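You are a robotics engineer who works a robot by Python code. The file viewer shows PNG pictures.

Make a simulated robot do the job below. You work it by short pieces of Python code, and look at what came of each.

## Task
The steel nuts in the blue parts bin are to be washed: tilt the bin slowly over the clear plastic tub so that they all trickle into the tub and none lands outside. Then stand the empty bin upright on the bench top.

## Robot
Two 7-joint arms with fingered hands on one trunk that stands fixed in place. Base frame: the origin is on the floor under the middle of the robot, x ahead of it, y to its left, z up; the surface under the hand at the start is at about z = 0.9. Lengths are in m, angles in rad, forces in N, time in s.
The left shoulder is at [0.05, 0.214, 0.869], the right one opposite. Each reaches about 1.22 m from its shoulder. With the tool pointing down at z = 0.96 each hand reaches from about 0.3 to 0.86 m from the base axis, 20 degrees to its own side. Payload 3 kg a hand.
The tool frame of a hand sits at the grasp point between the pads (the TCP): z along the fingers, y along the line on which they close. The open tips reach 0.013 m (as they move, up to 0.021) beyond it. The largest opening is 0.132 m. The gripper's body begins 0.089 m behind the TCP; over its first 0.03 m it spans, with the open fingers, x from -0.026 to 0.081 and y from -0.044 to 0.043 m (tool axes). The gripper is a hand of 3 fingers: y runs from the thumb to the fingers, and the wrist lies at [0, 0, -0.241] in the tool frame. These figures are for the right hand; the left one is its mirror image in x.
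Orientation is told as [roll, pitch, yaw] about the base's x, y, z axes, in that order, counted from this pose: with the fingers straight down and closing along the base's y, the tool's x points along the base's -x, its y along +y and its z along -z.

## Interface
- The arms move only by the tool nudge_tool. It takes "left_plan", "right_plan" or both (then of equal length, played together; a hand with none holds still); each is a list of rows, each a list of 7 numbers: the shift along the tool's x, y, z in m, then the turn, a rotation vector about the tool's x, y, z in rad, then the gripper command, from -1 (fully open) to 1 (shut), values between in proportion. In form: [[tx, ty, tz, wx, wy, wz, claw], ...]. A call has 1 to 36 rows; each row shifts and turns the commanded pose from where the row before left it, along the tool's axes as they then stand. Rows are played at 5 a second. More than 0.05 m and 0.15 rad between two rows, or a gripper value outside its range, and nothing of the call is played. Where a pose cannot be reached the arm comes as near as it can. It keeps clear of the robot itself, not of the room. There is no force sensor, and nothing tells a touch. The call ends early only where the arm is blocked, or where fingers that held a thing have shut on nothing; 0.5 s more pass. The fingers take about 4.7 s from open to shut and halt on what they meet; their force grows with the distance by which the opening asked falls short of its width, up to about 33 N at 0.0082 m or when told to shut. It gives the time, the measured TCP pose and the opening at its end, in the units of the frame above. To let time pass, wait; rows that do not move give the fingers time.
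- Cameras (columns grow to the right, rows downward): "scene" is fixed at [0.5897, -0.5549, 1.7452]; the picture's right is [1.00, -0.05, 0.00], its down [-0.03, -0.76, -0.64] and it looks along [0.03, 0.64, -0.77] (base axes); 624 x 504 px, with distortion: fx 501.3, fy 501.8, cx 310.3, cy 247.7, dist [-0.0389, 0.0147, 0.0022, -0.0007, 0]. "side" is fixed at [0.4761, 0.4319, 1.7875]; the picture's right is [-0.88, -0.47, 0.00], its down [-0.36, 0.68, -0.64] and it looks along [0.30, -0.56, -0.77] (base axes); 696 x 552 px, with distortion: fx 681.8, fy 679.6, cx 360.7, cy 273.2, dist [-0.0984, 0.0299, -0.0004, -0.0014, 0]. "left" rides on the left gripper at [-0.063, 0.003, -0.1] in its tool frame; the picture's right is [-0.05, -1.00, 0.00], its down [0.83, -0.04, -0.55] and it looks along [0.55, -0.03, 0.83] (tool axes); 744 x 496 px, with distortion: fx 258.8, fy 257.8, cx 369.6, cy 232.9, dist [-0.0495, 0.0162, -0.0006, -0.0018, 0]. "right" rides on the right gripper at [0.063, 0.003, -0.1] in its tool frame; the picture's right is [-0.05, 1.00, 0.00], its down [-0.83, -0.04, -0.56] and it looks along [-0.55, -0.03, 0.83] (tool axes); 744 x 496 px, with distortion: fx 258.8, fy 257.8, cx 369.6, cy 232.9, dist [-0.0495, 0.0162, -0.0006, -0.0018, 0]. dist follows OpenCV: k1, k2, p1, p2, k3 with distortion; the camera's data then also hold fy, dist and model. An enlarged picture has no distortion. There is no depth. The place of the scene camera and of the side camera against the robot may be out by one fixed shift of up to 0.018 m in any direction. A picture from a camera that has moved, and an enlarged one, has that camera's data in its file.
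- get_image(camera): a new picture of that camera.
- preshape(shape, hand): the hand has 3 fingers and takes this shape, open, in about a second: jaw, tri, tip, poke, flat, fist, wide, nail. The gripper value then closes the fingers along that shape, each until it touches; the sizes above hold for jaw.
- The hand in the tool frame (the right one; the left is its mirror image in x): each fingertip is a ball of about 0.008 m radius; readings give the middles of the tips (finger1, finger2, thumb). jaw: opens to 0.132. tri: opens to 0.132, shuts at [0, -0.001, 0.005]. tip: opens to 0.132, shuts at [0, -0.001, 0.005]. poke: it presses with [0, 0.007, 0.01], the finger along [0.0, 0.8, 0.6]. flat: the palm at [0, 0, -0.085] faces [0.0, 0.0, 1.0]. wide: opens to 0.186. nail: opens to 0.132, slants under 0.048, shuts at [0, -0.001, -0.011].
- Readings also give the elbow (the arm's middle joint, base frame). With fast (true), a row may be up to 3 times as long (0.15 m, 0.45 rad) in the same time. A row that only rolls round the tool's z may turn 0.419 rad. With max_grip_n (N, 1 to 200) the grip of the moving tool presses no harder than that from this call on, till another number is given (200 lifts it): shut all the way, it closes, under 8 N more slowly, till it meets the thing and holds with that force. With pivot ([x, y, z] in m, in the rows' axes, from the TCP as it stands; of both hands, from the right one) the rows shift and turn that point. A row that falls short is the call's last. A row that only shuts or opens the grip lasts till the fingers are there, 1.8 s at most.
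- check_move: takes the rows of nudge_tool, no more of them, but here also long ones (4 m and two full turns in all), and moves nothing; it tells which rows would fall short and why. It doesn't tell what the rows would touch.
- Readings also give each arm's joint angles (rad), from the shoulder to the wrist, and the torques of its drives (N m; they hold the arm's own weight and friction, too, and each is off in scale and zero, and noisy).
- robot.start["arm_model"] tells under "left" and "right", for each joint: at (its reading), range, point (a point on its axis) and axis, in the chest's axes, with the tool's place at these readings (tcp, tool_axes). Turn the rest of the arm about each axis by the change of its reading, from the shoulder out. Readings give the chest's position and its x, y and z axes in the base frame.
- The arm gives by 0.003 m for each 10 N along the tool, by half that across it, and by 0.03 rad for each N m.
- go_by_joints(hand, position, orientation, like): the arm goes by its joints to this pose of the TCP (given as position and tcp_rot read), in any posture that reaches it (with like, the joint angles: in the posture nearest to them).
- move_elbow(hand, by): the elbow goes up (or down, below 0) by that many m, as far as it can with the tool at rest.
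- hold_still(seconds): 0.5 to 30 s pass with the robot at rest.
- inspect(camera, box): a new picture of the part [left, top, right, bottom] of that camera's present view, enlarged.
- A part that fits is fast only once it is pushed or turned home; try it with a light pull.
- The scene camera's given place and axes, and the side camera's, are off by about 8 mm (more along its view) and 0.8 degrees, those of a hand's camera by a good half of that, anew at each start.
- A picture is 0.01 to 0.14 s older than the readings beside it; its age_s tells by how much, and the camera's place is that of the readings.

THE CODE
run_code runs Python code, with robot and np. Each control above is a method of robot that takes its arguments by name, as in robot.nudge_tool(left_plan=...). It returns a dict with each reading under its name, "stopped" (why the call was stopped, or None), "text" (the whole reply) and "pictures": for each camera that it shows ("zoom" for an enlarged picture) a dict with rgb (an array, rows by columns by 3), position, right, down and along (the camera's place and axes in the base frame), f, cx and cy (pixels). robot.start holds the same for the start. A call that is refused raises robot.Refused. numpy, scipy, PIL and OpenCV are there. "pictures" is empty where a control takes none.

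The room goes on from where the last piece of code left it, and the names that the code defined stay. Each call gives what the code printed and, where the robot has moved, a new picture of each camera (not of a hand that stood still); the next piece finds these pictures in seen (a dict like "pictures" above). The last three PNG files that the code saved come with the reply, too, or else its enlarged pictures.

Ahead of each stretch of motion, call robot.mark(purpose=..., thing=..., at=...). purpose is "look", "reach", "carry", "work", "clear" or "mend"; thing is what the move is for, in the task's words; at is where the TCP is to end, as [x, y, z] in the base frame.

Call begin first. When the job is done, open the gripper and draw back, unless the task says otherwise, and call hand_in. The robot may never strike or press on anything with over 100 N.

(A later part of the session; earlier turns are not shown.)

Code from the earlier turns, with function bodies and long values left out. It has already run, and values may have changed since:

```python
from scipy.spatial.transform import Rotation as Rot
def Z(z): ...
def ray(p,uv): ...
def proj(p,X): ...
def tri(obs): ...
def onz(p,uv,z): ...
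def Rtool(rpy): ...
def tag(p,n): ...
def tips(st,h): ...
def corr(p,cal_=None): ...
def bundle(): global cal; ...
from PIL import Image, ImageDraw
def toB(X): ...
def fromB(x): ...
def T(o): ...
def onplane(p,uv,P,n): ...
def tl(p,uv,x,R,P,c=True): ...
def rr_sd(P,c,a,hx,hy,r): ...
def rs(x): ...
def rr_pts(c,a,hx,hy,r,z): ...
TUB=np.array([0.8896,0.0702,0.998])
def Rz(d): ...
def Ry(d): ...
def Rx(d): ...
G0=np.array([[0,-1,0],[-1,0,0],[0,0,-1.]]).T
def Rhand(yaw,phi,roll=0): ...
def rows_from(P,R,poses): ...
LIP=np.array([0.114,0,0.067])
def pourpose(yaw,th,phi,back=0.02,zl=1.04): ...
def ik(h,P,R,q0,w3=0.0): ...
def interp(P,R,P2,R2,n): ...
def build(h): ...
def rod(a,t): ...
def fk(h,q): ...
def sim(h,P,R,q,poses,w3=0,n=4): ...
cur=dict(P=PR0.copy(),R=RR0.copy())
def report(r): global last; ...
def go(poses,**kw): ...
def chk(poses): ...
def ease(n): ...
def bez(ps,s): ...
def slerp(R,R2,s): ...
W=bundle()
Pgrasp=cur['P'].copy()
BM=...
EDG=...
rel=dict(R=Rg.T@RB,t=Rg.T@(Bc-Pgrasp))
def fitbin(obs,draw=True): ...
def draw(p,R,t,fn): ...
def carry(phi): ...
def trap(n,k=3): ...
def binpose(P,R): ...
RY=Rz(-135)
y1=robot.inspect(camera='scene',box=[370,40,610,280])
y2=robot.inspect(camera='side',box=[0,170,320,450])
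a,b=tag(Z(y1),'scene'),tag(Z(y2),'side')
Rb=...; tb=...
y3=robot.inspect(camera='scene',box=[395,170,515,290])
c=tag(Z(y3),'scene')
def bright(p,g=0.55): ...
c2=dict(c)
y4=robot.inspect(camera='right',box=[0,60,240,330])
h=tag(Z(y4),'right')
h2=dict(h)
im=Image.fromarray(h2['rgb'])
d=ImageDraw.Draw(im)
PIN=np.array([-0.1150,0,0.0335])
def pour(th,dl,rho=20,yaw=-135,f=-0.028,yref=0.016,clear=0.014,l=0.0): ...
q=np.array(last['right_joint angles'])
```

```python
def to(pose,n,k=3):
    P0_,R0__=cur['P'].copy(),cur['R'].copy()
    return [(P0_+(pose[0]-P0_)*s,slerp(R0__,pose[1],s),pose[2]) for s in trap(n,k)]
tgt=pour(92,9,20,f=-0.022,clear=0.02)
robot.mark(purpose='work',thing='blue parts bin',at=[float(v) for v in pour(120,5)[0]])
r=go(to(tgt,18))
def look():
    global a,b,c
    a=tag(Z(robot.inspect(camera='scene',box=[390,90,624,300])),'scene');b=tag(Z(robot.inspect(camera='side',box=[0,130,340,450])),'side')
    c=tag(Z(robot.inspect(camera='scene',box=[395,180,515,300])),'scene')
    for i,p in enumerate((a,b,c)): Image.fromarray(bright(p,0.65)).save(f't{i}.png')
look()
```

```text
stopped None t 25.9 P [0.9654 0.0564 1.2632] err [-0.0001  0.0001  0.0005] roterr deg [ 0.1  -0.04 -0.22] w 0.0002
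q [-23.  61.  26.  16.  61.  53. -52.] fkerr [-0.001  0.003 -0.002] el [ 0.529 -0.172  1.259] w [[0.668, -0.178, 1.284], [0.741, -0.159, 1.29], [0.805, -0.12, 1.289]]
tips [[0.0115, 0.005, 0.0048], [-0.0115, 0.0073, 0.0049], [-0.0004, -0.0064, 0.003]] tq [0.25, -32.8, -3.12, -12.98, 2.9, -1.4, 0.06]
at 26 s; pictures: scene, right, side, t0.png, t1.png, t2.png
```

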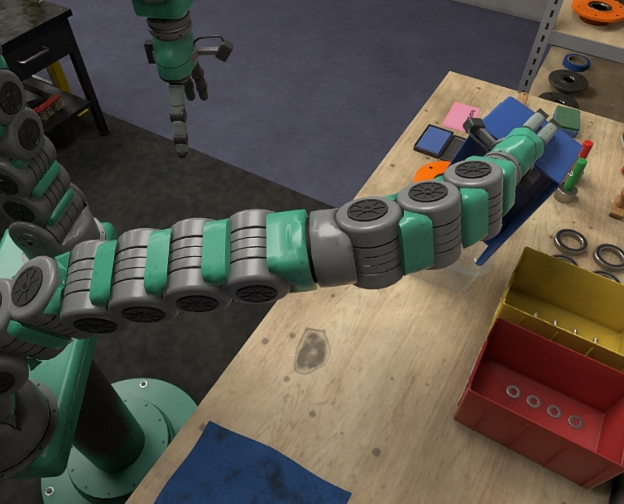

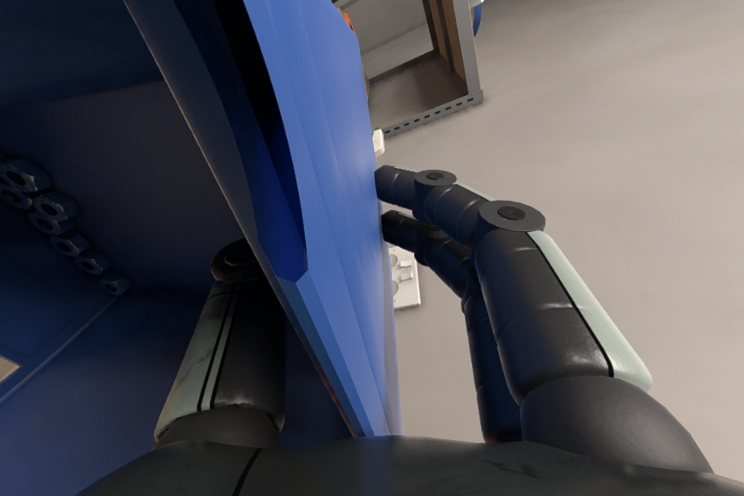

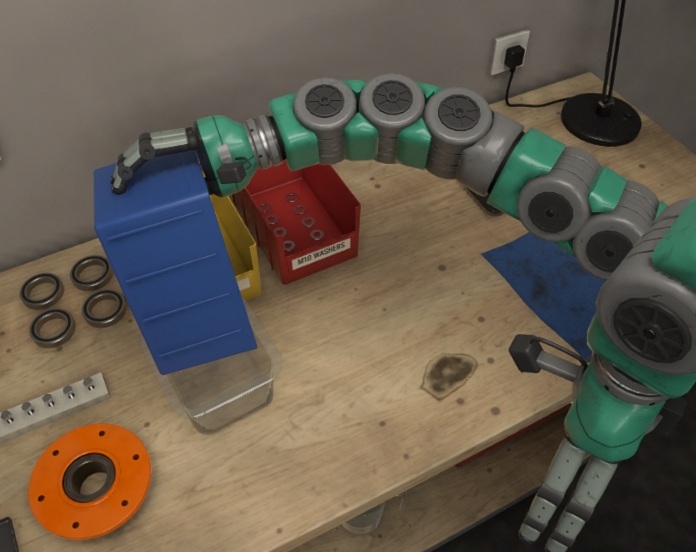

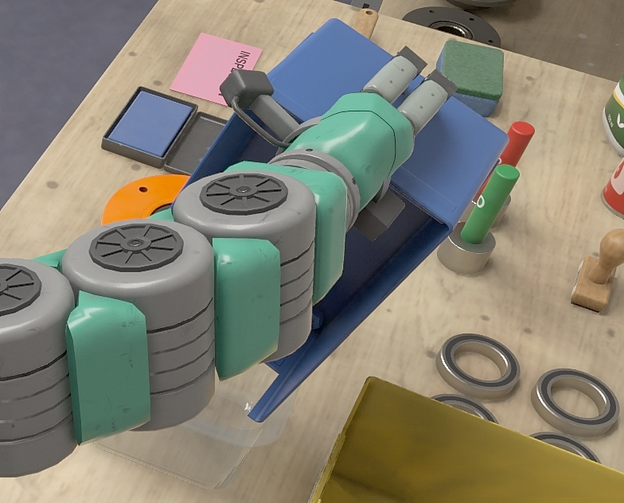

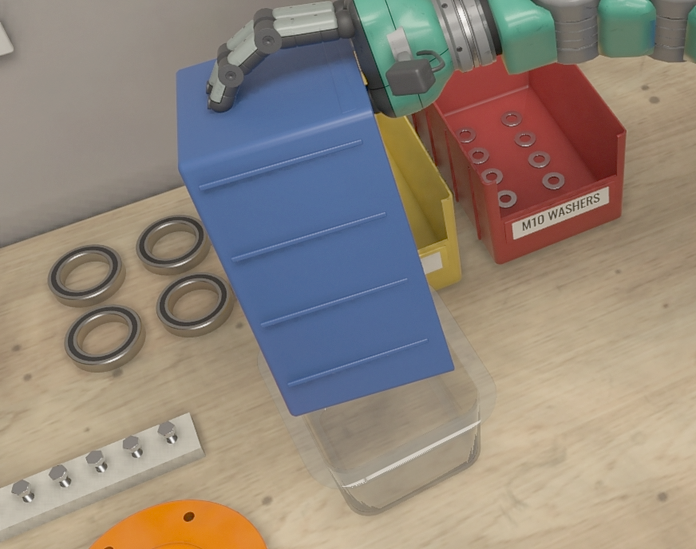

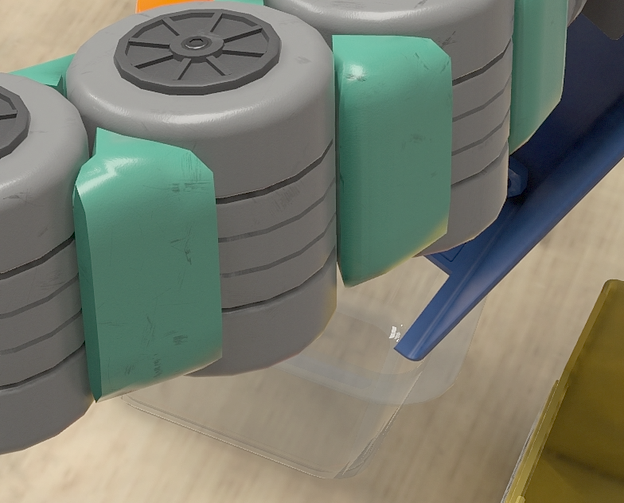

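```python
def state():
    global th_,rho_,yaw_
    zb=Rb[:,2];yaw_=np.degrees(np.arctan2(zb[1],zb[0]));th_=np.degrees(np.arccos(zb[2]))
    M=(Rz(yaw_)@Ry(th_)).T@Rb;rho_=-np.degrees(np.arctan2(M[1,0],M[0,0]))
    print('yaw %.1f th %.1f rho %.1f'%(yaw_,th_,rho_),'rel',np.degrees(Rot.from_matrix(G0@rel['R']).as_rotvec()).round(1),'ref',(Rb@[.114,.016,.067]+tb-TUB)@RY)
Rb,tb=fitbin([(a,dict(B=(451,227),C=(260,421),Bb=(507,137),Ab=(334,18))),(b,dict(A=(372,116),D=(453,369),Ab=(181,170),Db=(293,414),Bb=(178,73))),(c,dict(lC=(449,274),pC=(396,349)))])
state()
```

```text
res 1.91 shift [ 0.0004 -0.001   0.0009] rot change deg [-1.3 -9.9  6.1]
yaw -133.2 tilt 85.9 roll -13.6 tcp in bin [-0.1151 -0.0011  0.0386] lip [0.8968 0.0596 1.0423] lowest 1.022
yaw -132.3 th 86.0 rho 13.7 rel [-0.4  2.5  6.4] ref [0.0019 0.0282 0.0405]
at 26 s; pictures: none, as the robot has not moved
```

```python
def handlook(box=[0,100,200,400],marks=True):
    global h
    h=tag(Z(robot.inspect(camera='right',box=box)),'right')
    im=Image.fromarray(bright(h,0.45));d=ImageDraw.Draw(im)
    if marks:
      for yy in (-.06,-.04,-.02,0,.02,.04,.06):
        u=proj(corr(h),Rb@[.1025,yy,.012]+tb)[0];d.ellipse([u[0]-1,u[1]-1,u[0]+1,u[1]+1],fill='red');d.text((u[0]+5,u[1]-5),str(yy),fill='red')
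      d.line([tuple(u) for u in proj(corr(h),[Rb@v+tb for v in ([.112,-.069,.003],[.112,.069,.003],[.112,.069,.124])])],fill='red')
    im.save('t2.png')
handlook()
```

```text
at 26 s; pictures: t2.png
```

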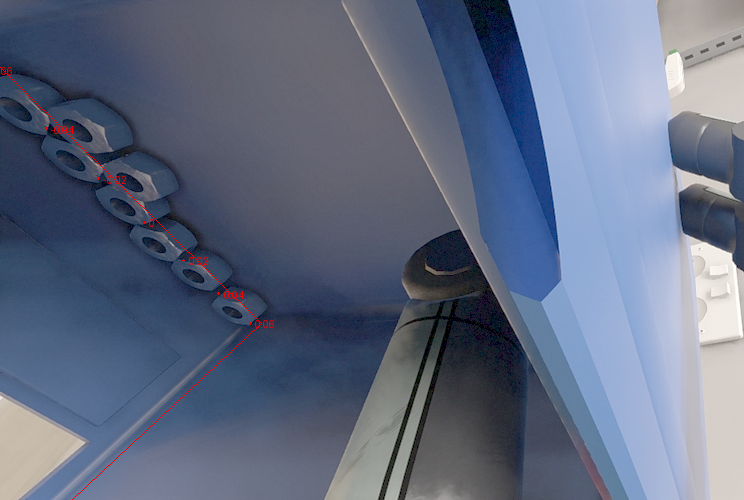

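```python
def pour(th,rv,rho=22,yaw=-135,f=-0.025,yref=0.016,clear=0.016,l=0.0):
    Rb_=Rz(yaw)@Ry(th)@Rz(-rho);ref=np.array([0.114,yref,0.067])
    t=TUB+Rz(yaw)@[f,l,0]-Rb_@ref
    t[2]+=TUB[2]+clear-min((Rb_@v+t)[2] for v in BM.values())
    Rh=Rb_@Rot.from_rotvec(-np.radians(rv)).as_matrix()@G0
    pin=rel['R'].T@(np.array([0,0,0.004])-rel['t'])
    return (Rb_@pin+t-Rh@[0,0,0.004],Rh,1.0)
tgt=pour(96,[-0.4,-3,10])
poses=to(tgt,16);print(tgt[0])
txt=robot.check_move(right_plan=rows_from(cur['P'],cur['R'],poses+[pour(105,[0,-8,10]),pour(115,[0,-15,9]),pour(125,[0,-17,8]),pour(130,[0,-17,8])]))['text'];print(txt)
if txt.startswith('every'):
    r=go(poses);look();handlook(marks=False)
```

```text
[0.9605 0.0424 1.2625]
every row is in reach
right fingertips at the last pose, as now bent (base frame): [[0.864, -0.042, 1.262], [0.884, -0.053, 1.255], [0.876, -0.037, 1.252]]
stopped None t 29.6 P [0.961  0.0411 1.2606] err [ 0.0005 -0.0013 -0.0019] roterr deg [ 0.11  0.08 -0.19] w 0.0008
q [-42.  58.  52.  23.  78.  49. -68.] fkerr [-0.001  0.001  0.002] el [ 0.505 -0.162  1.221] w [[0.646, -0.172, 1.217], [0.72, -0.157, 1.22], [0.787, -0.122, 1.227]]
tips [[0.0115, 0.005, 0.0048], [-0.0116, 0.0091, 0.0053], [-0.0004, -0.0064, 0.003]] tq [0.21, -27.18, -8.29, -11.95, 2.76, 0.79, 0.14]
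at 30 s; pictures: scene, right, side, t0.png, t1.png, t2.png
```

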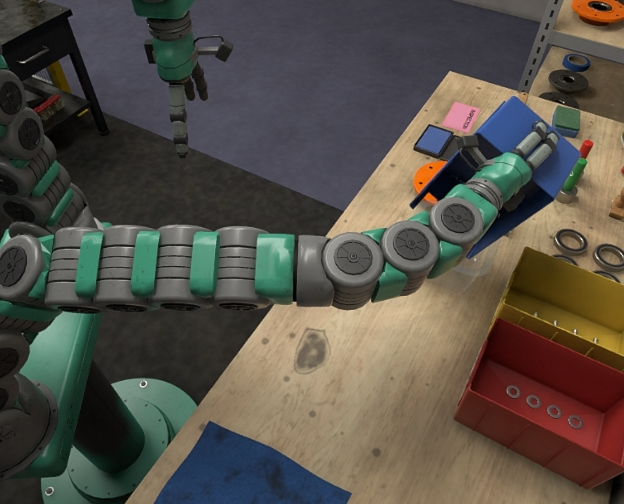

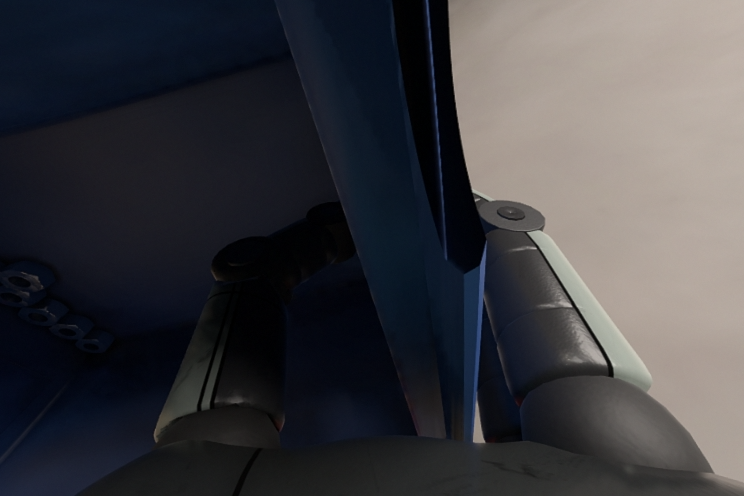

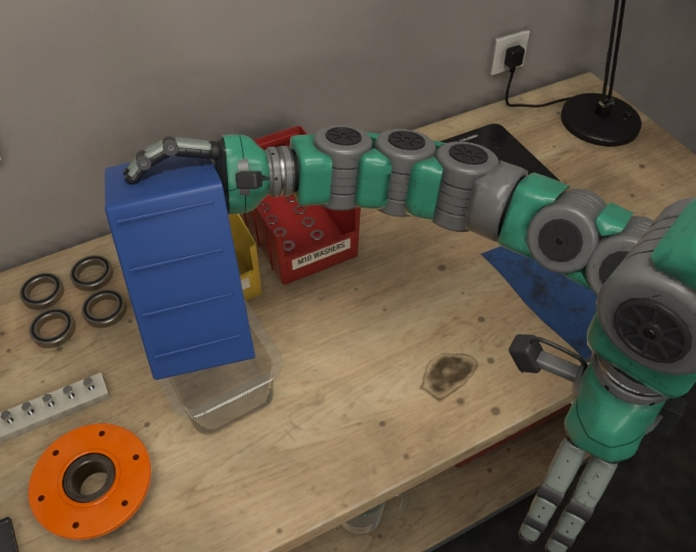

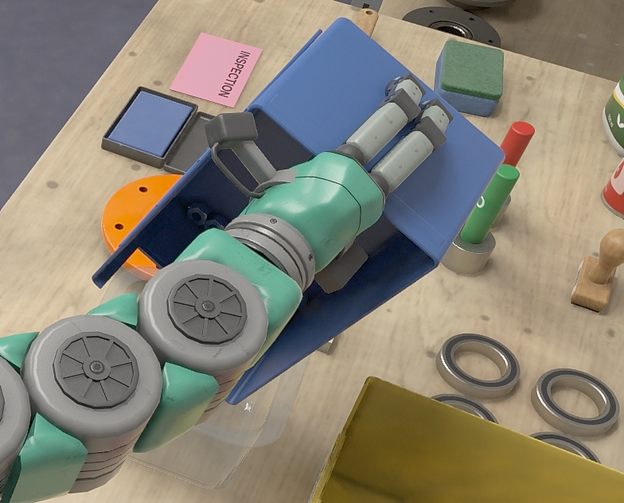

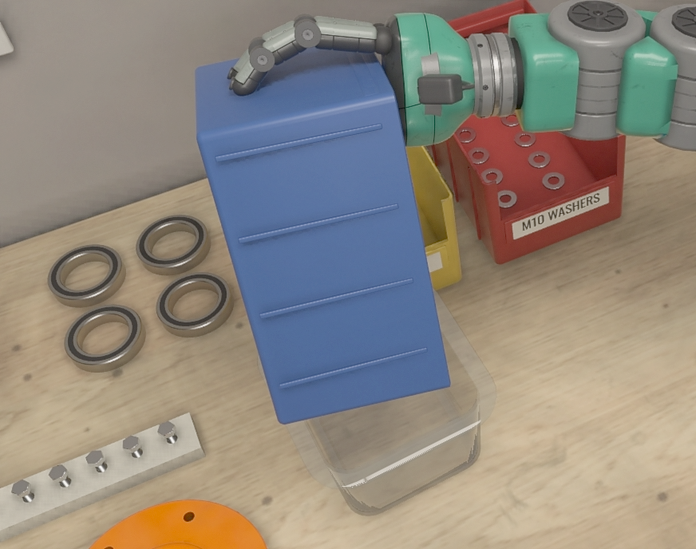

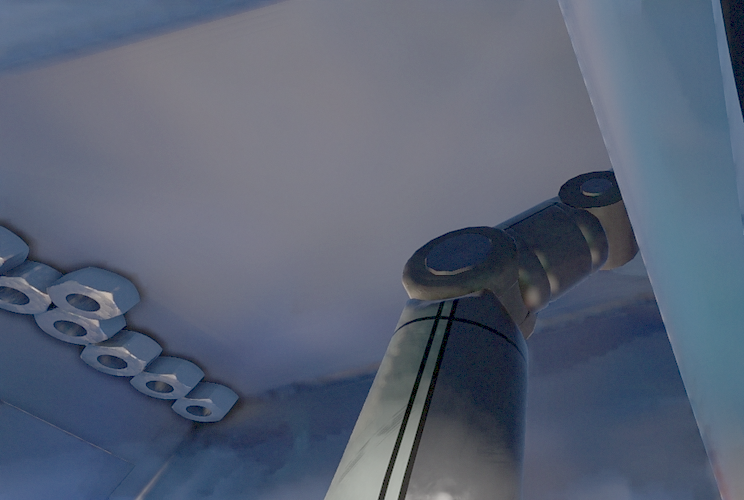

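```python
Rb,tb=fitbin([(a,dict(B=(437,264),C=(234,404),D=(94,279),Bb=(503,154),Ab=(340,17))),(b,dict(A=(392,97),D=(449,385),Ab=(199,139),Db=(280,422),Bb=(197,70)))])
state()
```

```text
res 1.47 shift [ 0.0001 -0.0014  0.0015] rot change deg [-1.5 -9.8  3.9]
yaw -131.4 tilt 92.6 roll -21.4 tcp in bin [-0.1133 -0.0015  0.0377] lip [0.8866 0.0822 1.0492] lowest 1.0192
yaw -132.3 th 92.4 rho 21.4 rel [-1.2 -7.4 10.4] ref [-0.0073  0.0042  0.0454]
at 30 s; pictures: none, as the robot has not moved
```

```python
tgt=pour(103,[-1.5,-14,10],yaw=-133,f=-0.018,clear=0.015)
r=go(to(tgt,16));look();handlook([0,200,180,470],marks=False)
```

```text
stopped None t 33.2 P [0.9392 0.0237 1.2645] err [ 0.0008  0.0019 -0.0011] roterr deg [0.34 0.17 0.15] w 0.0004
q [ -46.   53.   61.   40.  105.   55. -101.] fkerr [-0.002 -0.     0.001] el [ 0.492 -0.17   1.196] w [[0.626, -0.165, 1.155], [0.7, -0.147, 1.151], [0.767, -0.114, 1.165]]
tips [[0.0119, 0.0049, 0.0048], [-0.0116, 0.008, 0.0053], [-0.0004, -0.0064, 0.003]] tq [0.52, -25.26, -9.88, -10.31, 1.93, 2.8, 0.09]
at 34 s; pictures: scene, right, side, t0.png, t1.png, t2.png
```

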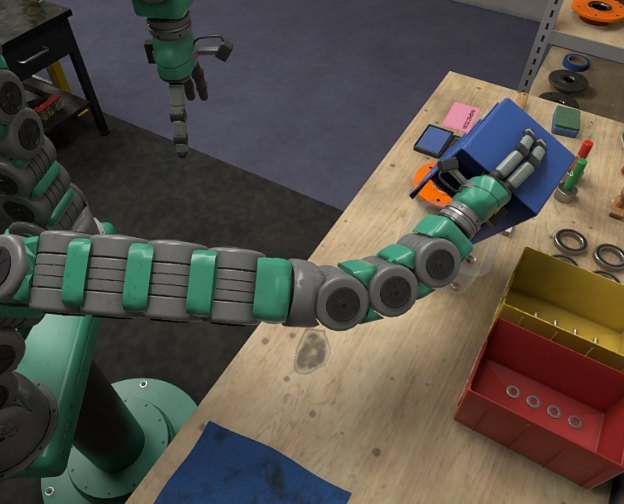

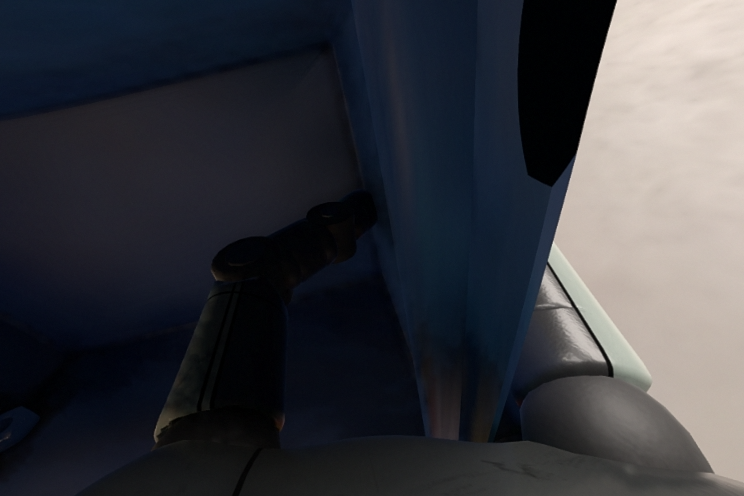

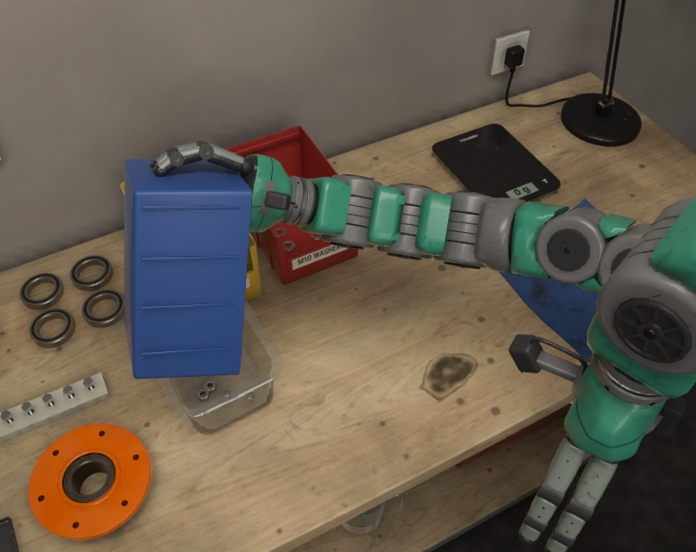

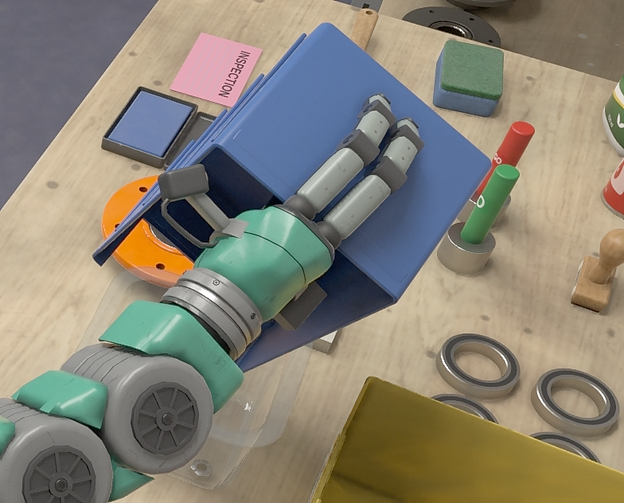

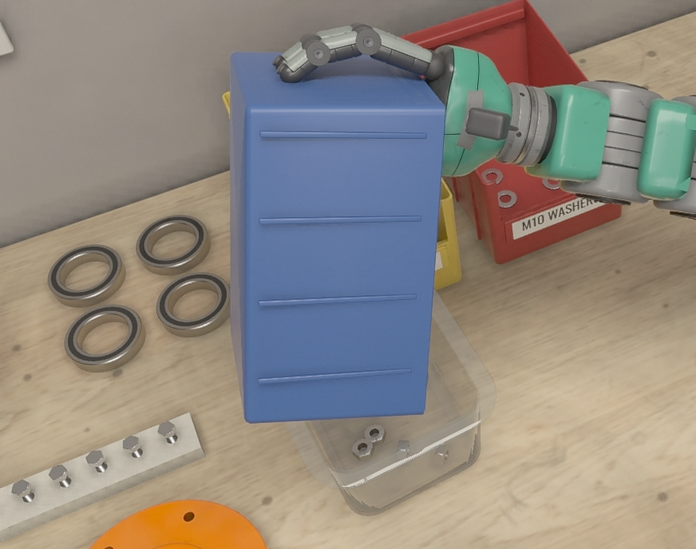

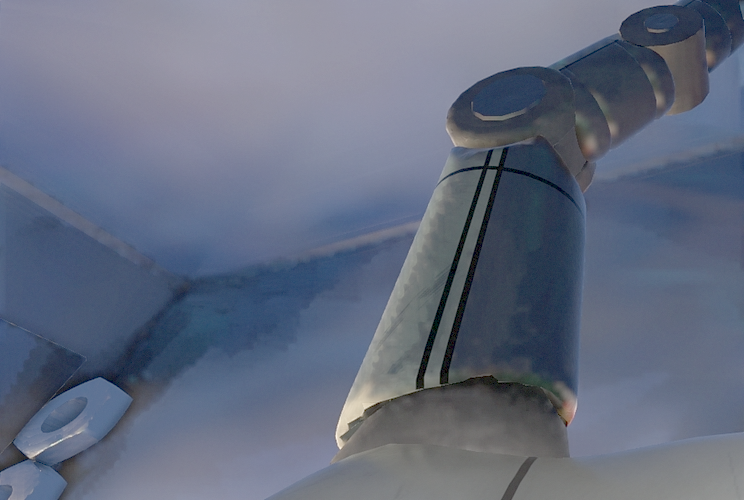

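```python
Rb,tb=fitbin([(a,dict(B=(396,302),A=(216,144),D=(95,257),Bb=(490,163),Ab=(327,22))),(b,dict(A=(443,109),D=(424,412),Ab=(247,108),Db=(248,421),Bb=(232,55)))])
state()
RT=Rz(-120.5)
for k in ('lC','pC','C','lD'): print(k,(Rb@BM[k]+tb-TUB)@RT)
look();handlook([0,300,130,496],marks=False)
```

```text
res 1.69 shift [-0.      0.0006 -0.0001] rot change deg [ 0.7 -3.1 -2.4]
yaw -128.8 tilt 107.0 roll -23.7 tcp in bin [-0.1137 -0.0012  0.038 ] lip [0.8927 0.1085 1.058 ] lowest 1.0124
yaw -135.8 th 105.6 rho 24.7 rel [ -0.1 -10.5   8.1] ref [-0.0309 -0.0103  0.0536]
lC [-0.0267  0.0388  0.0348]
pC [0.026  0.0244 0.0185]
C [0.0273 0.0335 0.0144]
lD [-0.0428 -0.0727  0.0843]
at 34 s; pictures: t0.png, t1.png, t2.png
```

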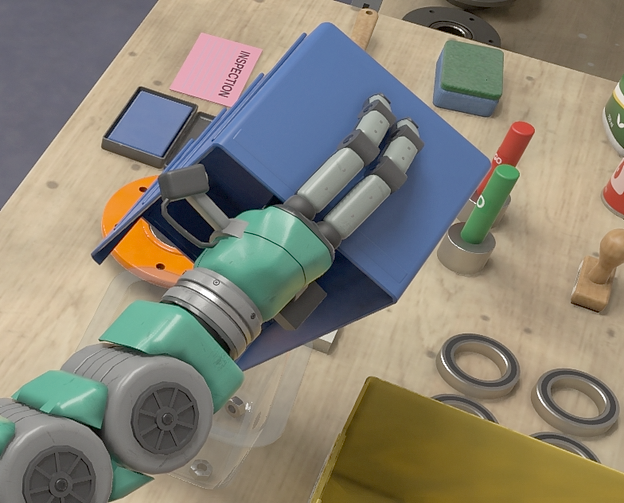

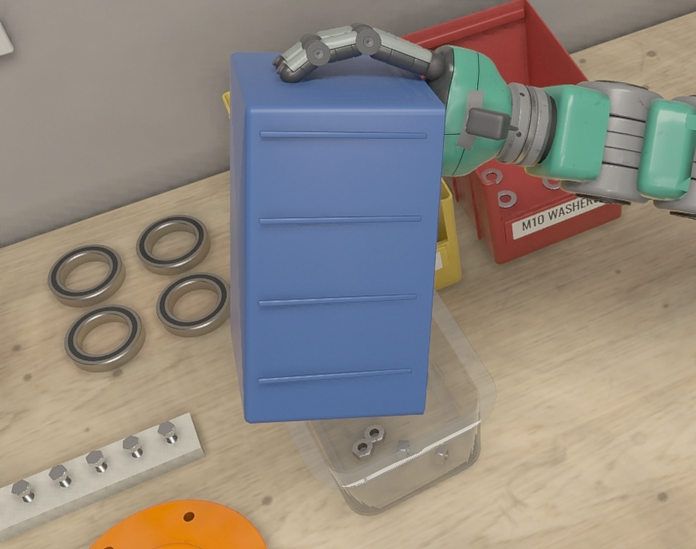

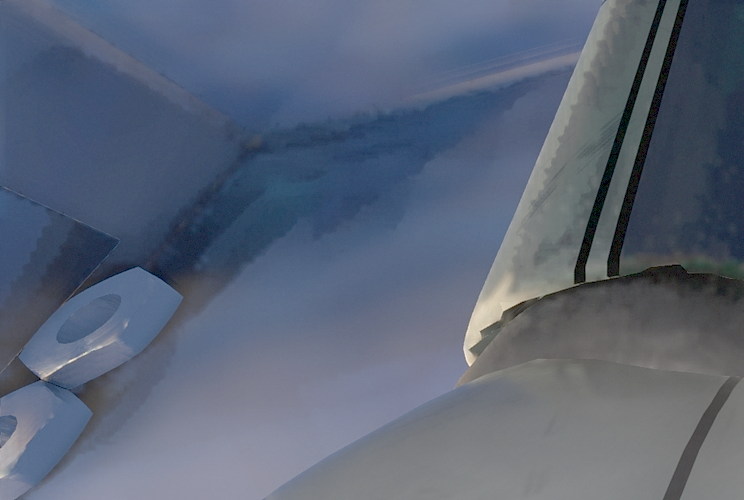

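```python
tgt=pour(123,[0,-12,7],rho=23,yaw=-135,f=-0.031,l=-0.015,clear=0.010)
mid=pour(114,[0,-11.3,7.5],rho=24,yaw=-135.4,f=-0.032,l=-0.013,clear=0.012)
def via(mid,tgt,n,k=3):
    P0_,R0__=cur['P'].copy(),cur['R'].copy();cp=2*mid[0]-(P0_+tgt[0])/2
    return [(bez([P0_,cp,tgt[0]],s),slerp(R0__,tgt[1],s),tgt[2]) for s in trap(n,k)]
poses=via(mid,tgt,22)
sim('right',cur['P'],cur['R'],np.array(last['right_joint angles']),[mid,tgt],n=2)
txt=robot.check_move(right_plan=rows_from(cur['P'],cur['R'],poses))['text'];print(txt)
if txt.startswith('every'):
    r=go(poses);look();handlook([0,200,180,496],marks=False)
```

```text
[ -50.   54.   69.   41.  111.   66. -108.] 0.0 up [ 0.27 -0.13  1.18] el [ 0.49 -0.17  1.17] w1 [ 0.62 -0.17  1.11] w2 [ 0.69 -0.15  1.11] w3 [ 0.76 -0.12  1.13]
[ -51.   56.   72.   46.  118.   79. -114.] 0.0 up [ 0.27 -0.13  1.17] el [ 0.49 -0.17  1.14] w1 [ 0.61 -0.17  1.07] w2 [ 0.68 -0.15  1.06] w3 [ 0.75 -0.12  1.09]
every row is in reach
right fingertips at the last pose, as now bent (base frame): [[0.879, -0.011, 1.266], [0.898, -0.024, 1.258], [0.889, -0.008, 1.253]]
stopped None t 38.9 P [ 0.8867 -0.0151  1.2543] err [ 0.0001 -0.0001 -0.0014] roterr deg [ 0.24  0.16 -0.2 ] w 0.0008
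q [ -38.   54.   59.   62.  122.   83. -122.] fkerr [-0.001  0.002  0.002] el [ 0.498 -0.195  1.158] w [[0.612, -0.177, 1.077], [0.684, -0.154, 1.066], [0.748, -0.121, 1.089]]
tips [[0.0119, 0.0065, 0.0054], [-0.0123, 0.0069, 0.004], [-0.0004, -0.0064, 0.003]] tq [0.71, -23.1, -8.08, -10.8, 1.21, 3.67, 0.06]
at 39 s; pictures: scene, right, side, t0.png, t1.png, t2.png
```

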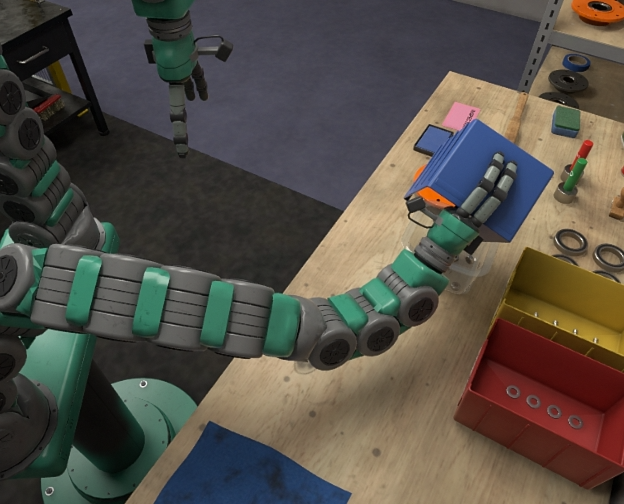

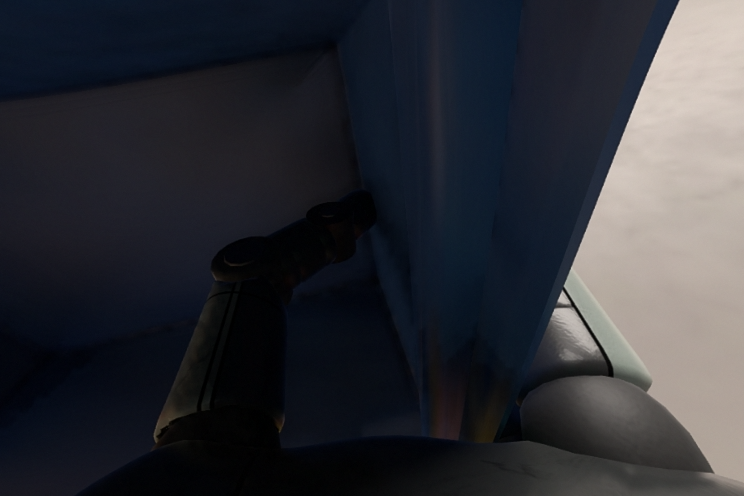

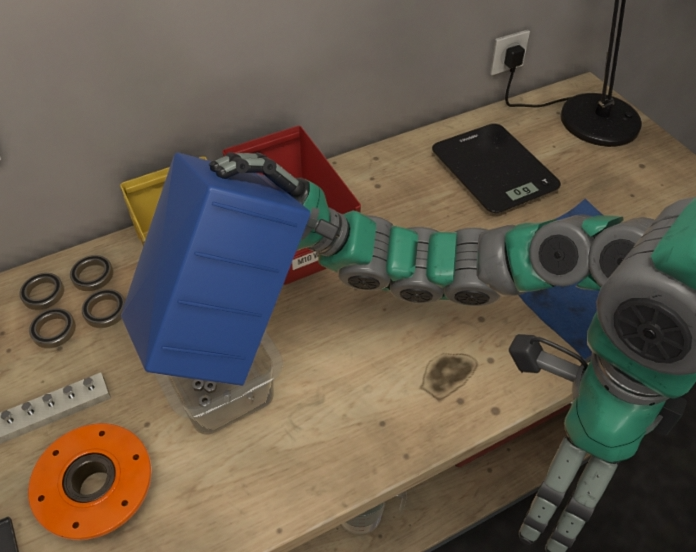

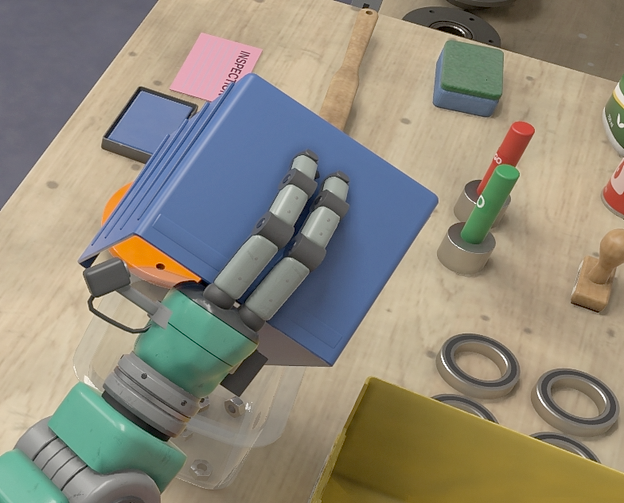

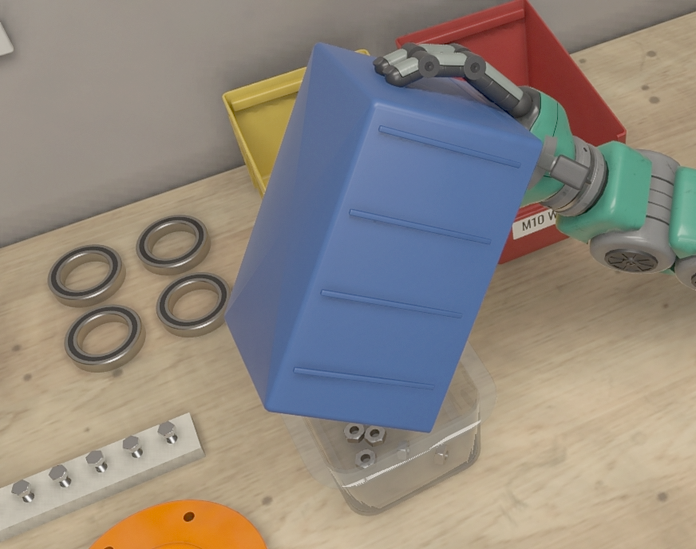

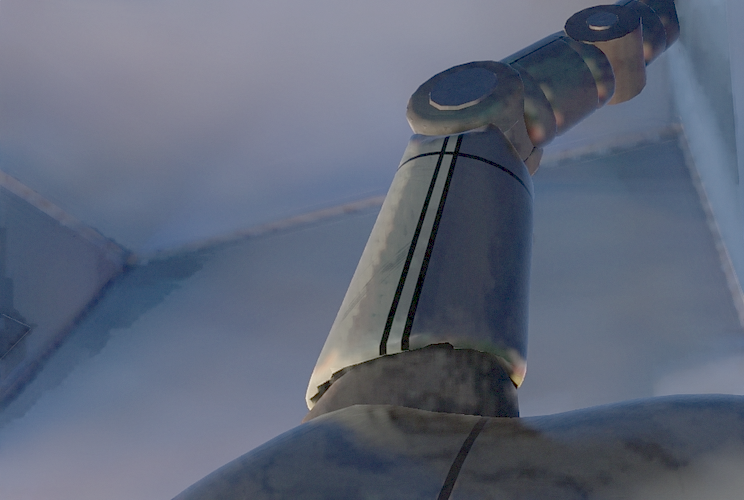

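```python
Rb,tb=fitbin([(a,dict(B=(331,365),A=(134,233),D=(80,261),Bb=(437,200),Ab=(248,73))),(b,dict(A=(541,143),D=(429,431),Ab=(374,103),Db=(269,410),Bb=(318,44),Cb=(227,318)))])
state()
for k in ('lC','pC','C','lD'): print(k,(Rb@BM[k]+tb-TUB)@RT)
u1=tag(Z(robot.inspect(camera='scene',box=[405,225,500,300])),'scene');u2=tag(Z(robot.inspect(camera='side',box=[165,345,285,440])),'side')
for i,p in enumerate((u1,u2)): Image.fromarray(bright(p,0.8)).save(f't{i}.png')
for uv in [(354,431),(375,433),(365,458),(406,452),(443,455)]: print('side',(onz(corr(b),uv,.912)-TUB)@RT)
for uv in [(238,408),(201,468),(203,403)]: print('scene',(onz(corr(a),uv,.912)-TUB)@RT)
```

```text
res 1.64 shift [-0.0017 -0.0008 -0.0009] rot change deg [ 0.6 -0.7 -2.2]
yaw -121.9 tilt 126.1 roll -20.4 tcp in bin [-0.1137 -0.0006  0.0361] lip [0.8847 0.1146 1.066 ] lowest 1.0082
yaw -136.1 th 123.5 rho 24.7 rel [  0.7 -11.1   6. ] ref [-0.0314 -0.0203  0.0624]
lC [-0.0347  0.0307  0.0461]
pC [0.0104 0.0181 0.0137]
C [0.0107 0.0275 0.0102]
lD [-0.0375 -0.0845  0.089 ]
side [-0.0287  0.0152 -0.086 ]
side [-0.0137  0.0038 -0.086 ]
side [-0.0311 -0.0147 -0.086 ]
side [ 0.0018 -0.0277 -0.086 ]
side [ 0.0281 -0.047  -0.086 ]
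scene [-0.0334  0.0501 -0.086 ]
scene [ 0.0457  0.0398 -0.086 ]
scene [-0.0247  0.0206 -0.086 ]
at 39 s; pictures: t0.png, t1.png
```

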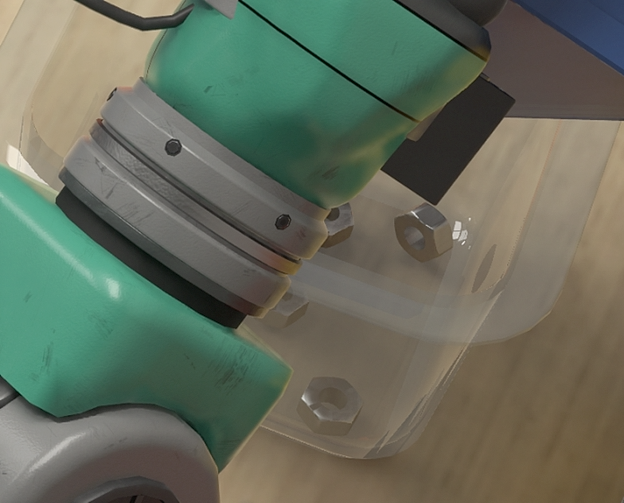

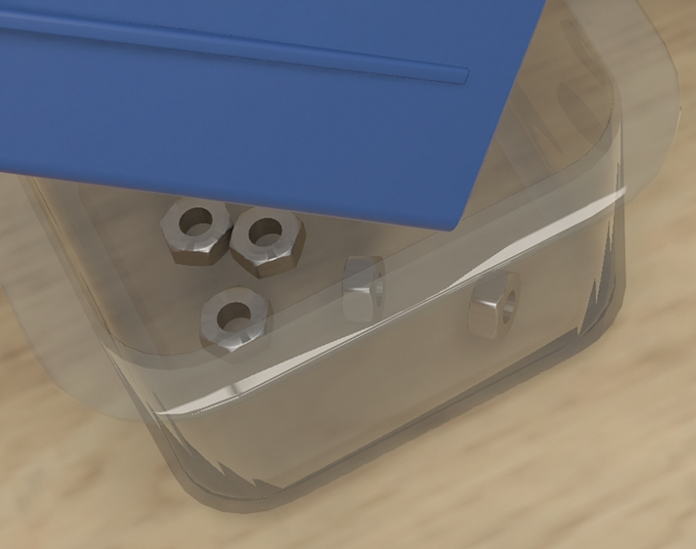

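```python
print('8th',(onz(corr(u1),(285,305),.912)-TUB)@RT)
from scipy.spatial.transform import RotationSpline
from scipy.interpolate import CubicSpline
Pset=Pgrasp+[0.002,-0.002,0]
KP=[cur['P'],[0.862,-0.005,1.277],[0.822,-0.003,1.268],[0.762,-0.018,1.21],[0.69,-0.043,1.105],Pset+[0,0,0.04]]
def RH(yaw,phi,rho): return Rz(yaw)@Ry(phi)@Rz(-rho)@G0
KR=[cur['R'],RH(-135,103,17),RH(-134,70,5),RH(-130,37,0),RH(-123,7,0),RH(-117.6,-14,0)]
ts=np.linspace(0,1,6);cs=CubicSpline(ts,np.array(KP));rsp=RotationSpline(ts,Rot.from_matrix(np.array(KR)))
back=[(cs(s),rsp(s).as_matrix(),1.0) for s in trap(36,4)]
EP=np.array([np.array(BM[e.split()[0]])*(1-s)+np.array(BM[e.split()[1]])*s for e in EDG for s in np.linspace(0,1,12)])
def boxd(X,c,a,hx,hy,top):
    q_=(X-[c[0],c[1],0])@Rz(a);d=np.c_[np.abs(q_[:,:2])-[hx,hy],X[:,2]-top];return (np.linalg.norm(np.maximum(d,0),axis=1)+np.minimum(d.max(1),0)).min()
rc=np.mean([W[k] for k in('r1','r2','r3','r4')],0);yc=np.mean([W[k] for k in('y1','y2','y3','y4')],0)
for i,(P,R,_) in enumerate(back):
    if i%3: continue
    X=np.vstack([(EP-[-.114,0,.033])@(R@G0.T@Rot.from_rotvec(np.radians([0,dl,tw])).as_matrix()).T+P+R@[0,0,.004] for dl in (-11,0,15) for tw in (0,6)])
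    print(i,np.round([boxd(X,TUB,59.5,.082,.088,.998),boxd(X,rc,-34,.116,.075,1.025),boxd(X,yc,-34,.116,.075,1.025),X[:,2].min()-.9],3))
rows=np.array(rows_from(cur['P'],cur['R'],back));print(np.linalg.norm(rows[:,:3],axis=1).max(),np.linalg.norm(rows[:,3:6],axis=1).max())
sim('right',cur['P'],cur['R'],np.array(last['right_joint angles']),back[2::3],n=1)
chk(back)
```

```text
8th [ 0.0158  0.0161 -0.086 ]
0 [0.011 0.127 0.089 0.109]
3 [0.012 0.117 0.088 0.11 ]
6 [0.021 0.098 0.078 0.119]
9 [0.025 0.093 0.072 0.122]
12 [0.041 0.085 0.068 0.131]
15 [0.034 0.082 0.077 0.127]
18 [0.101 0.095 0.117 0.111]
21 [0.15  0.113 0.156 0.101]
24 [0.144 0.132 0.175 0.094]
27 [0.126 0.152 0.183 0.082]
30 [0.132 0.168 0.205 0.061]
33 [0.128 0.175 0.211 0.041]
0.022067355688604757 0.09649205763344279
[ -36.   49.   58.   65.  115.   76. -124.] 0.0 up [ 0.27 -0.18  1.21] el [ 0.49 -0.22  1.18] w1 [ 0.6  -0.2   1.11] w2 [ 0.67 -0.17  1.09] w3 [ 0.74 -0.14  1.11]
[ -29.   40.   53.   72.  103.   60. -126.] 0.0 up [ 0.25 -0.21  1.24] el [ 0.46 -0.26  1.24] w1 [ 0.58 -0.23  1.17] w2 [ 0.65 -0.2   1.16] w3 [ 0.71 -0.16  1.17]
[ -22.   33.   42.   76.   93.   46. -118.] 0.0 up [ 0.22 -0.23  1.27] el [ 0.43 -0.27  1.3 ] w1 [ 0.56 -0.24  1.25] w2 [ 0.63 -0.22  1.24] w3 [ 0.69 -0.17  1.24]
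[-13.  29.  25.  75.  78.  40. -97.] 0.0 up [ 0.2  -0.23  1.29] el [ 0.41 -0.25  1.36] w1 [ 0.54 -0.24  1.33] w2 [ 0.61 -0.21  1.31] w3 [ 0.67 -0.17  1.3 ]
[ -4.  28.   7.  67.  60.  46. -72.] 0.0 up [ 0.19 -0.22  1.3 ] el [ 0.39 -0.23  1.4 ] w1 [ 0.53 -0.22  1.39] w2 [ 0.6  -0.2   1.38] w3 [ 0.66 -0.17  1.35]
[  1.  30.  -3.  54.  45.  61. -55.] 0.0 up [ 0.2  -0.21  1.3 ] el [ 0.39 -0.2   1.42] w1 [ 0.53 -0.2   1.43] w2 [ 0.6  -0.18  1.42] w3 [ 0.66 -0.15  1.39]
[  3.  34.  -8.  41.  34.  78. -46.] 0.0 up [ 0.22 -0.21  1.29] el [ 0.4  -0.19  1.42] w1 [ 0.54 -0.18  1.45] w2 [ 0.61 -0.16  1.44] w3 [ 0.67 -0.13  1.4 ]
[  3.  38. -12.  32.  26.  93. -43.] 0.0 up [ 0.24 -0.2   1.27] el [ 0.42 -0.17  1.41] w1 [ 0.55 -0.15  1.45] w2 [ 0.62 -0.13  1.44] w3 [ 0.67 -0.1   1.39]
[  2.  39. -16.  32.  20. 101. -43.] 0.0 up [ 0.24 -0.19  1.27] el [ 0.43 -0.14  1.39] w1 [ 0.56 -0.11  1.43] w2 [ 0.63 -0.09  1.41] w3 [ 0.67 -0.07  1.35]
[  2.  40. -22.  38.  16. 101. -45.] 0.0 up [ 0.24 -0.18  1.27] el [ 0.43 -0.11  1.37] w1 [ 0.56 -0.07  1.39] w2 [ 0.63 -0.06  1.36] w3 [ 0.67 -0.05  1.3 ]
[  2.  41. -27.  44.  13.  99. -45.] 0.0 up [ 0.25 -0.17  1.26] el [ 0.44 -0.08  1.34] w1 [ 0.57 -0.04  1.35] w2 [ 0.63 -0.02  1.31] w3 [ 0.67 -0.02  1.24]
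[  2.  43. -29.  44.  11.  99. -44.] 0.0 up [ 0.25 -0.16  1.25] el [ 0.44 -0.07  1.32] w1 [ 0.58 -0.02  1.32] w2 [ 0.64 -0.01  1.28] w3 [ 0.67 -0.01  1.21]
every row is in reach
right fingertips at the last pose, as now bent (base frame): [[0.634, -0.051, 0.97], [0.656, -0.062, 0.97], [0.639, -0.068, 0.976]]
at 39 s; pictures: scene, side
```

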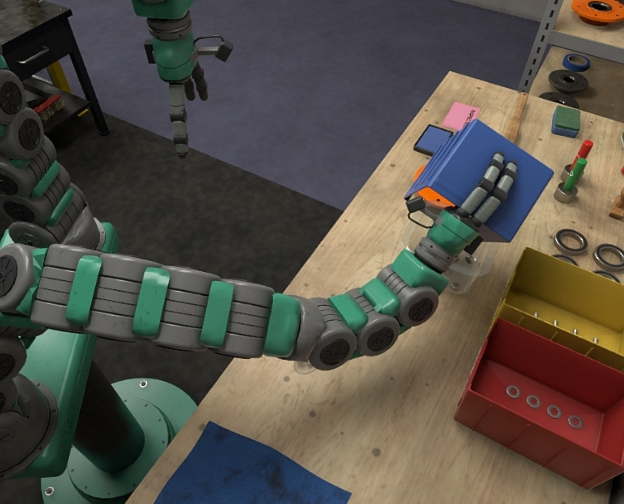

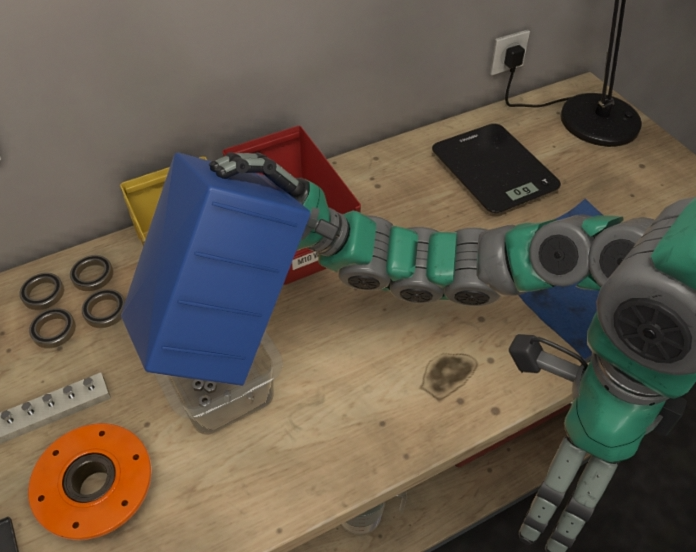

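```python
robot.mark(purpose='carry',thing='empty blue parts bin',at=[float(v) for v in Pset])
r=go(back)
a=tag(Z(robot.inspect(camera='scene',box=[200,230,430,460])),'scene');b=tag(Z(robot.inspect(camera='side',box=[350,200,600,440])),'side')
u2=tag(Z(robot.inspect(camera='side',box=[125,280,305,445])),'side')
```

```text
stopped None t 46.6 P [ 0.6418 -0.0593  0.9769] err [-0.0007  0.0019 -0.0001] roterr deg [ 0.04  0.02 -0.16] w 0.0001
q [ 19.  43. -49.  29.  24. 106. -42.] fkerr [ 0.001  0.001 -0.   ] el [ 0.442 -0.08   1.303] w [[0.572, -0.027, 1.316], [0.635, -0.009, 1.279], [0.669, -0.007, 1.211]]
tips [[0.0119, 0.0065, 0.0054], [-0.0124, 0.0059, 0.004], [0.0001, -0.0085, 0.0043]] tq [0.65, -19.75, 10.31, -5.69, -0.92, 1.05, 0.0]
at 47 s; pictures: scene, right, side, 089_zoom.png, 090_zoom.png, 091_zoom.png
```

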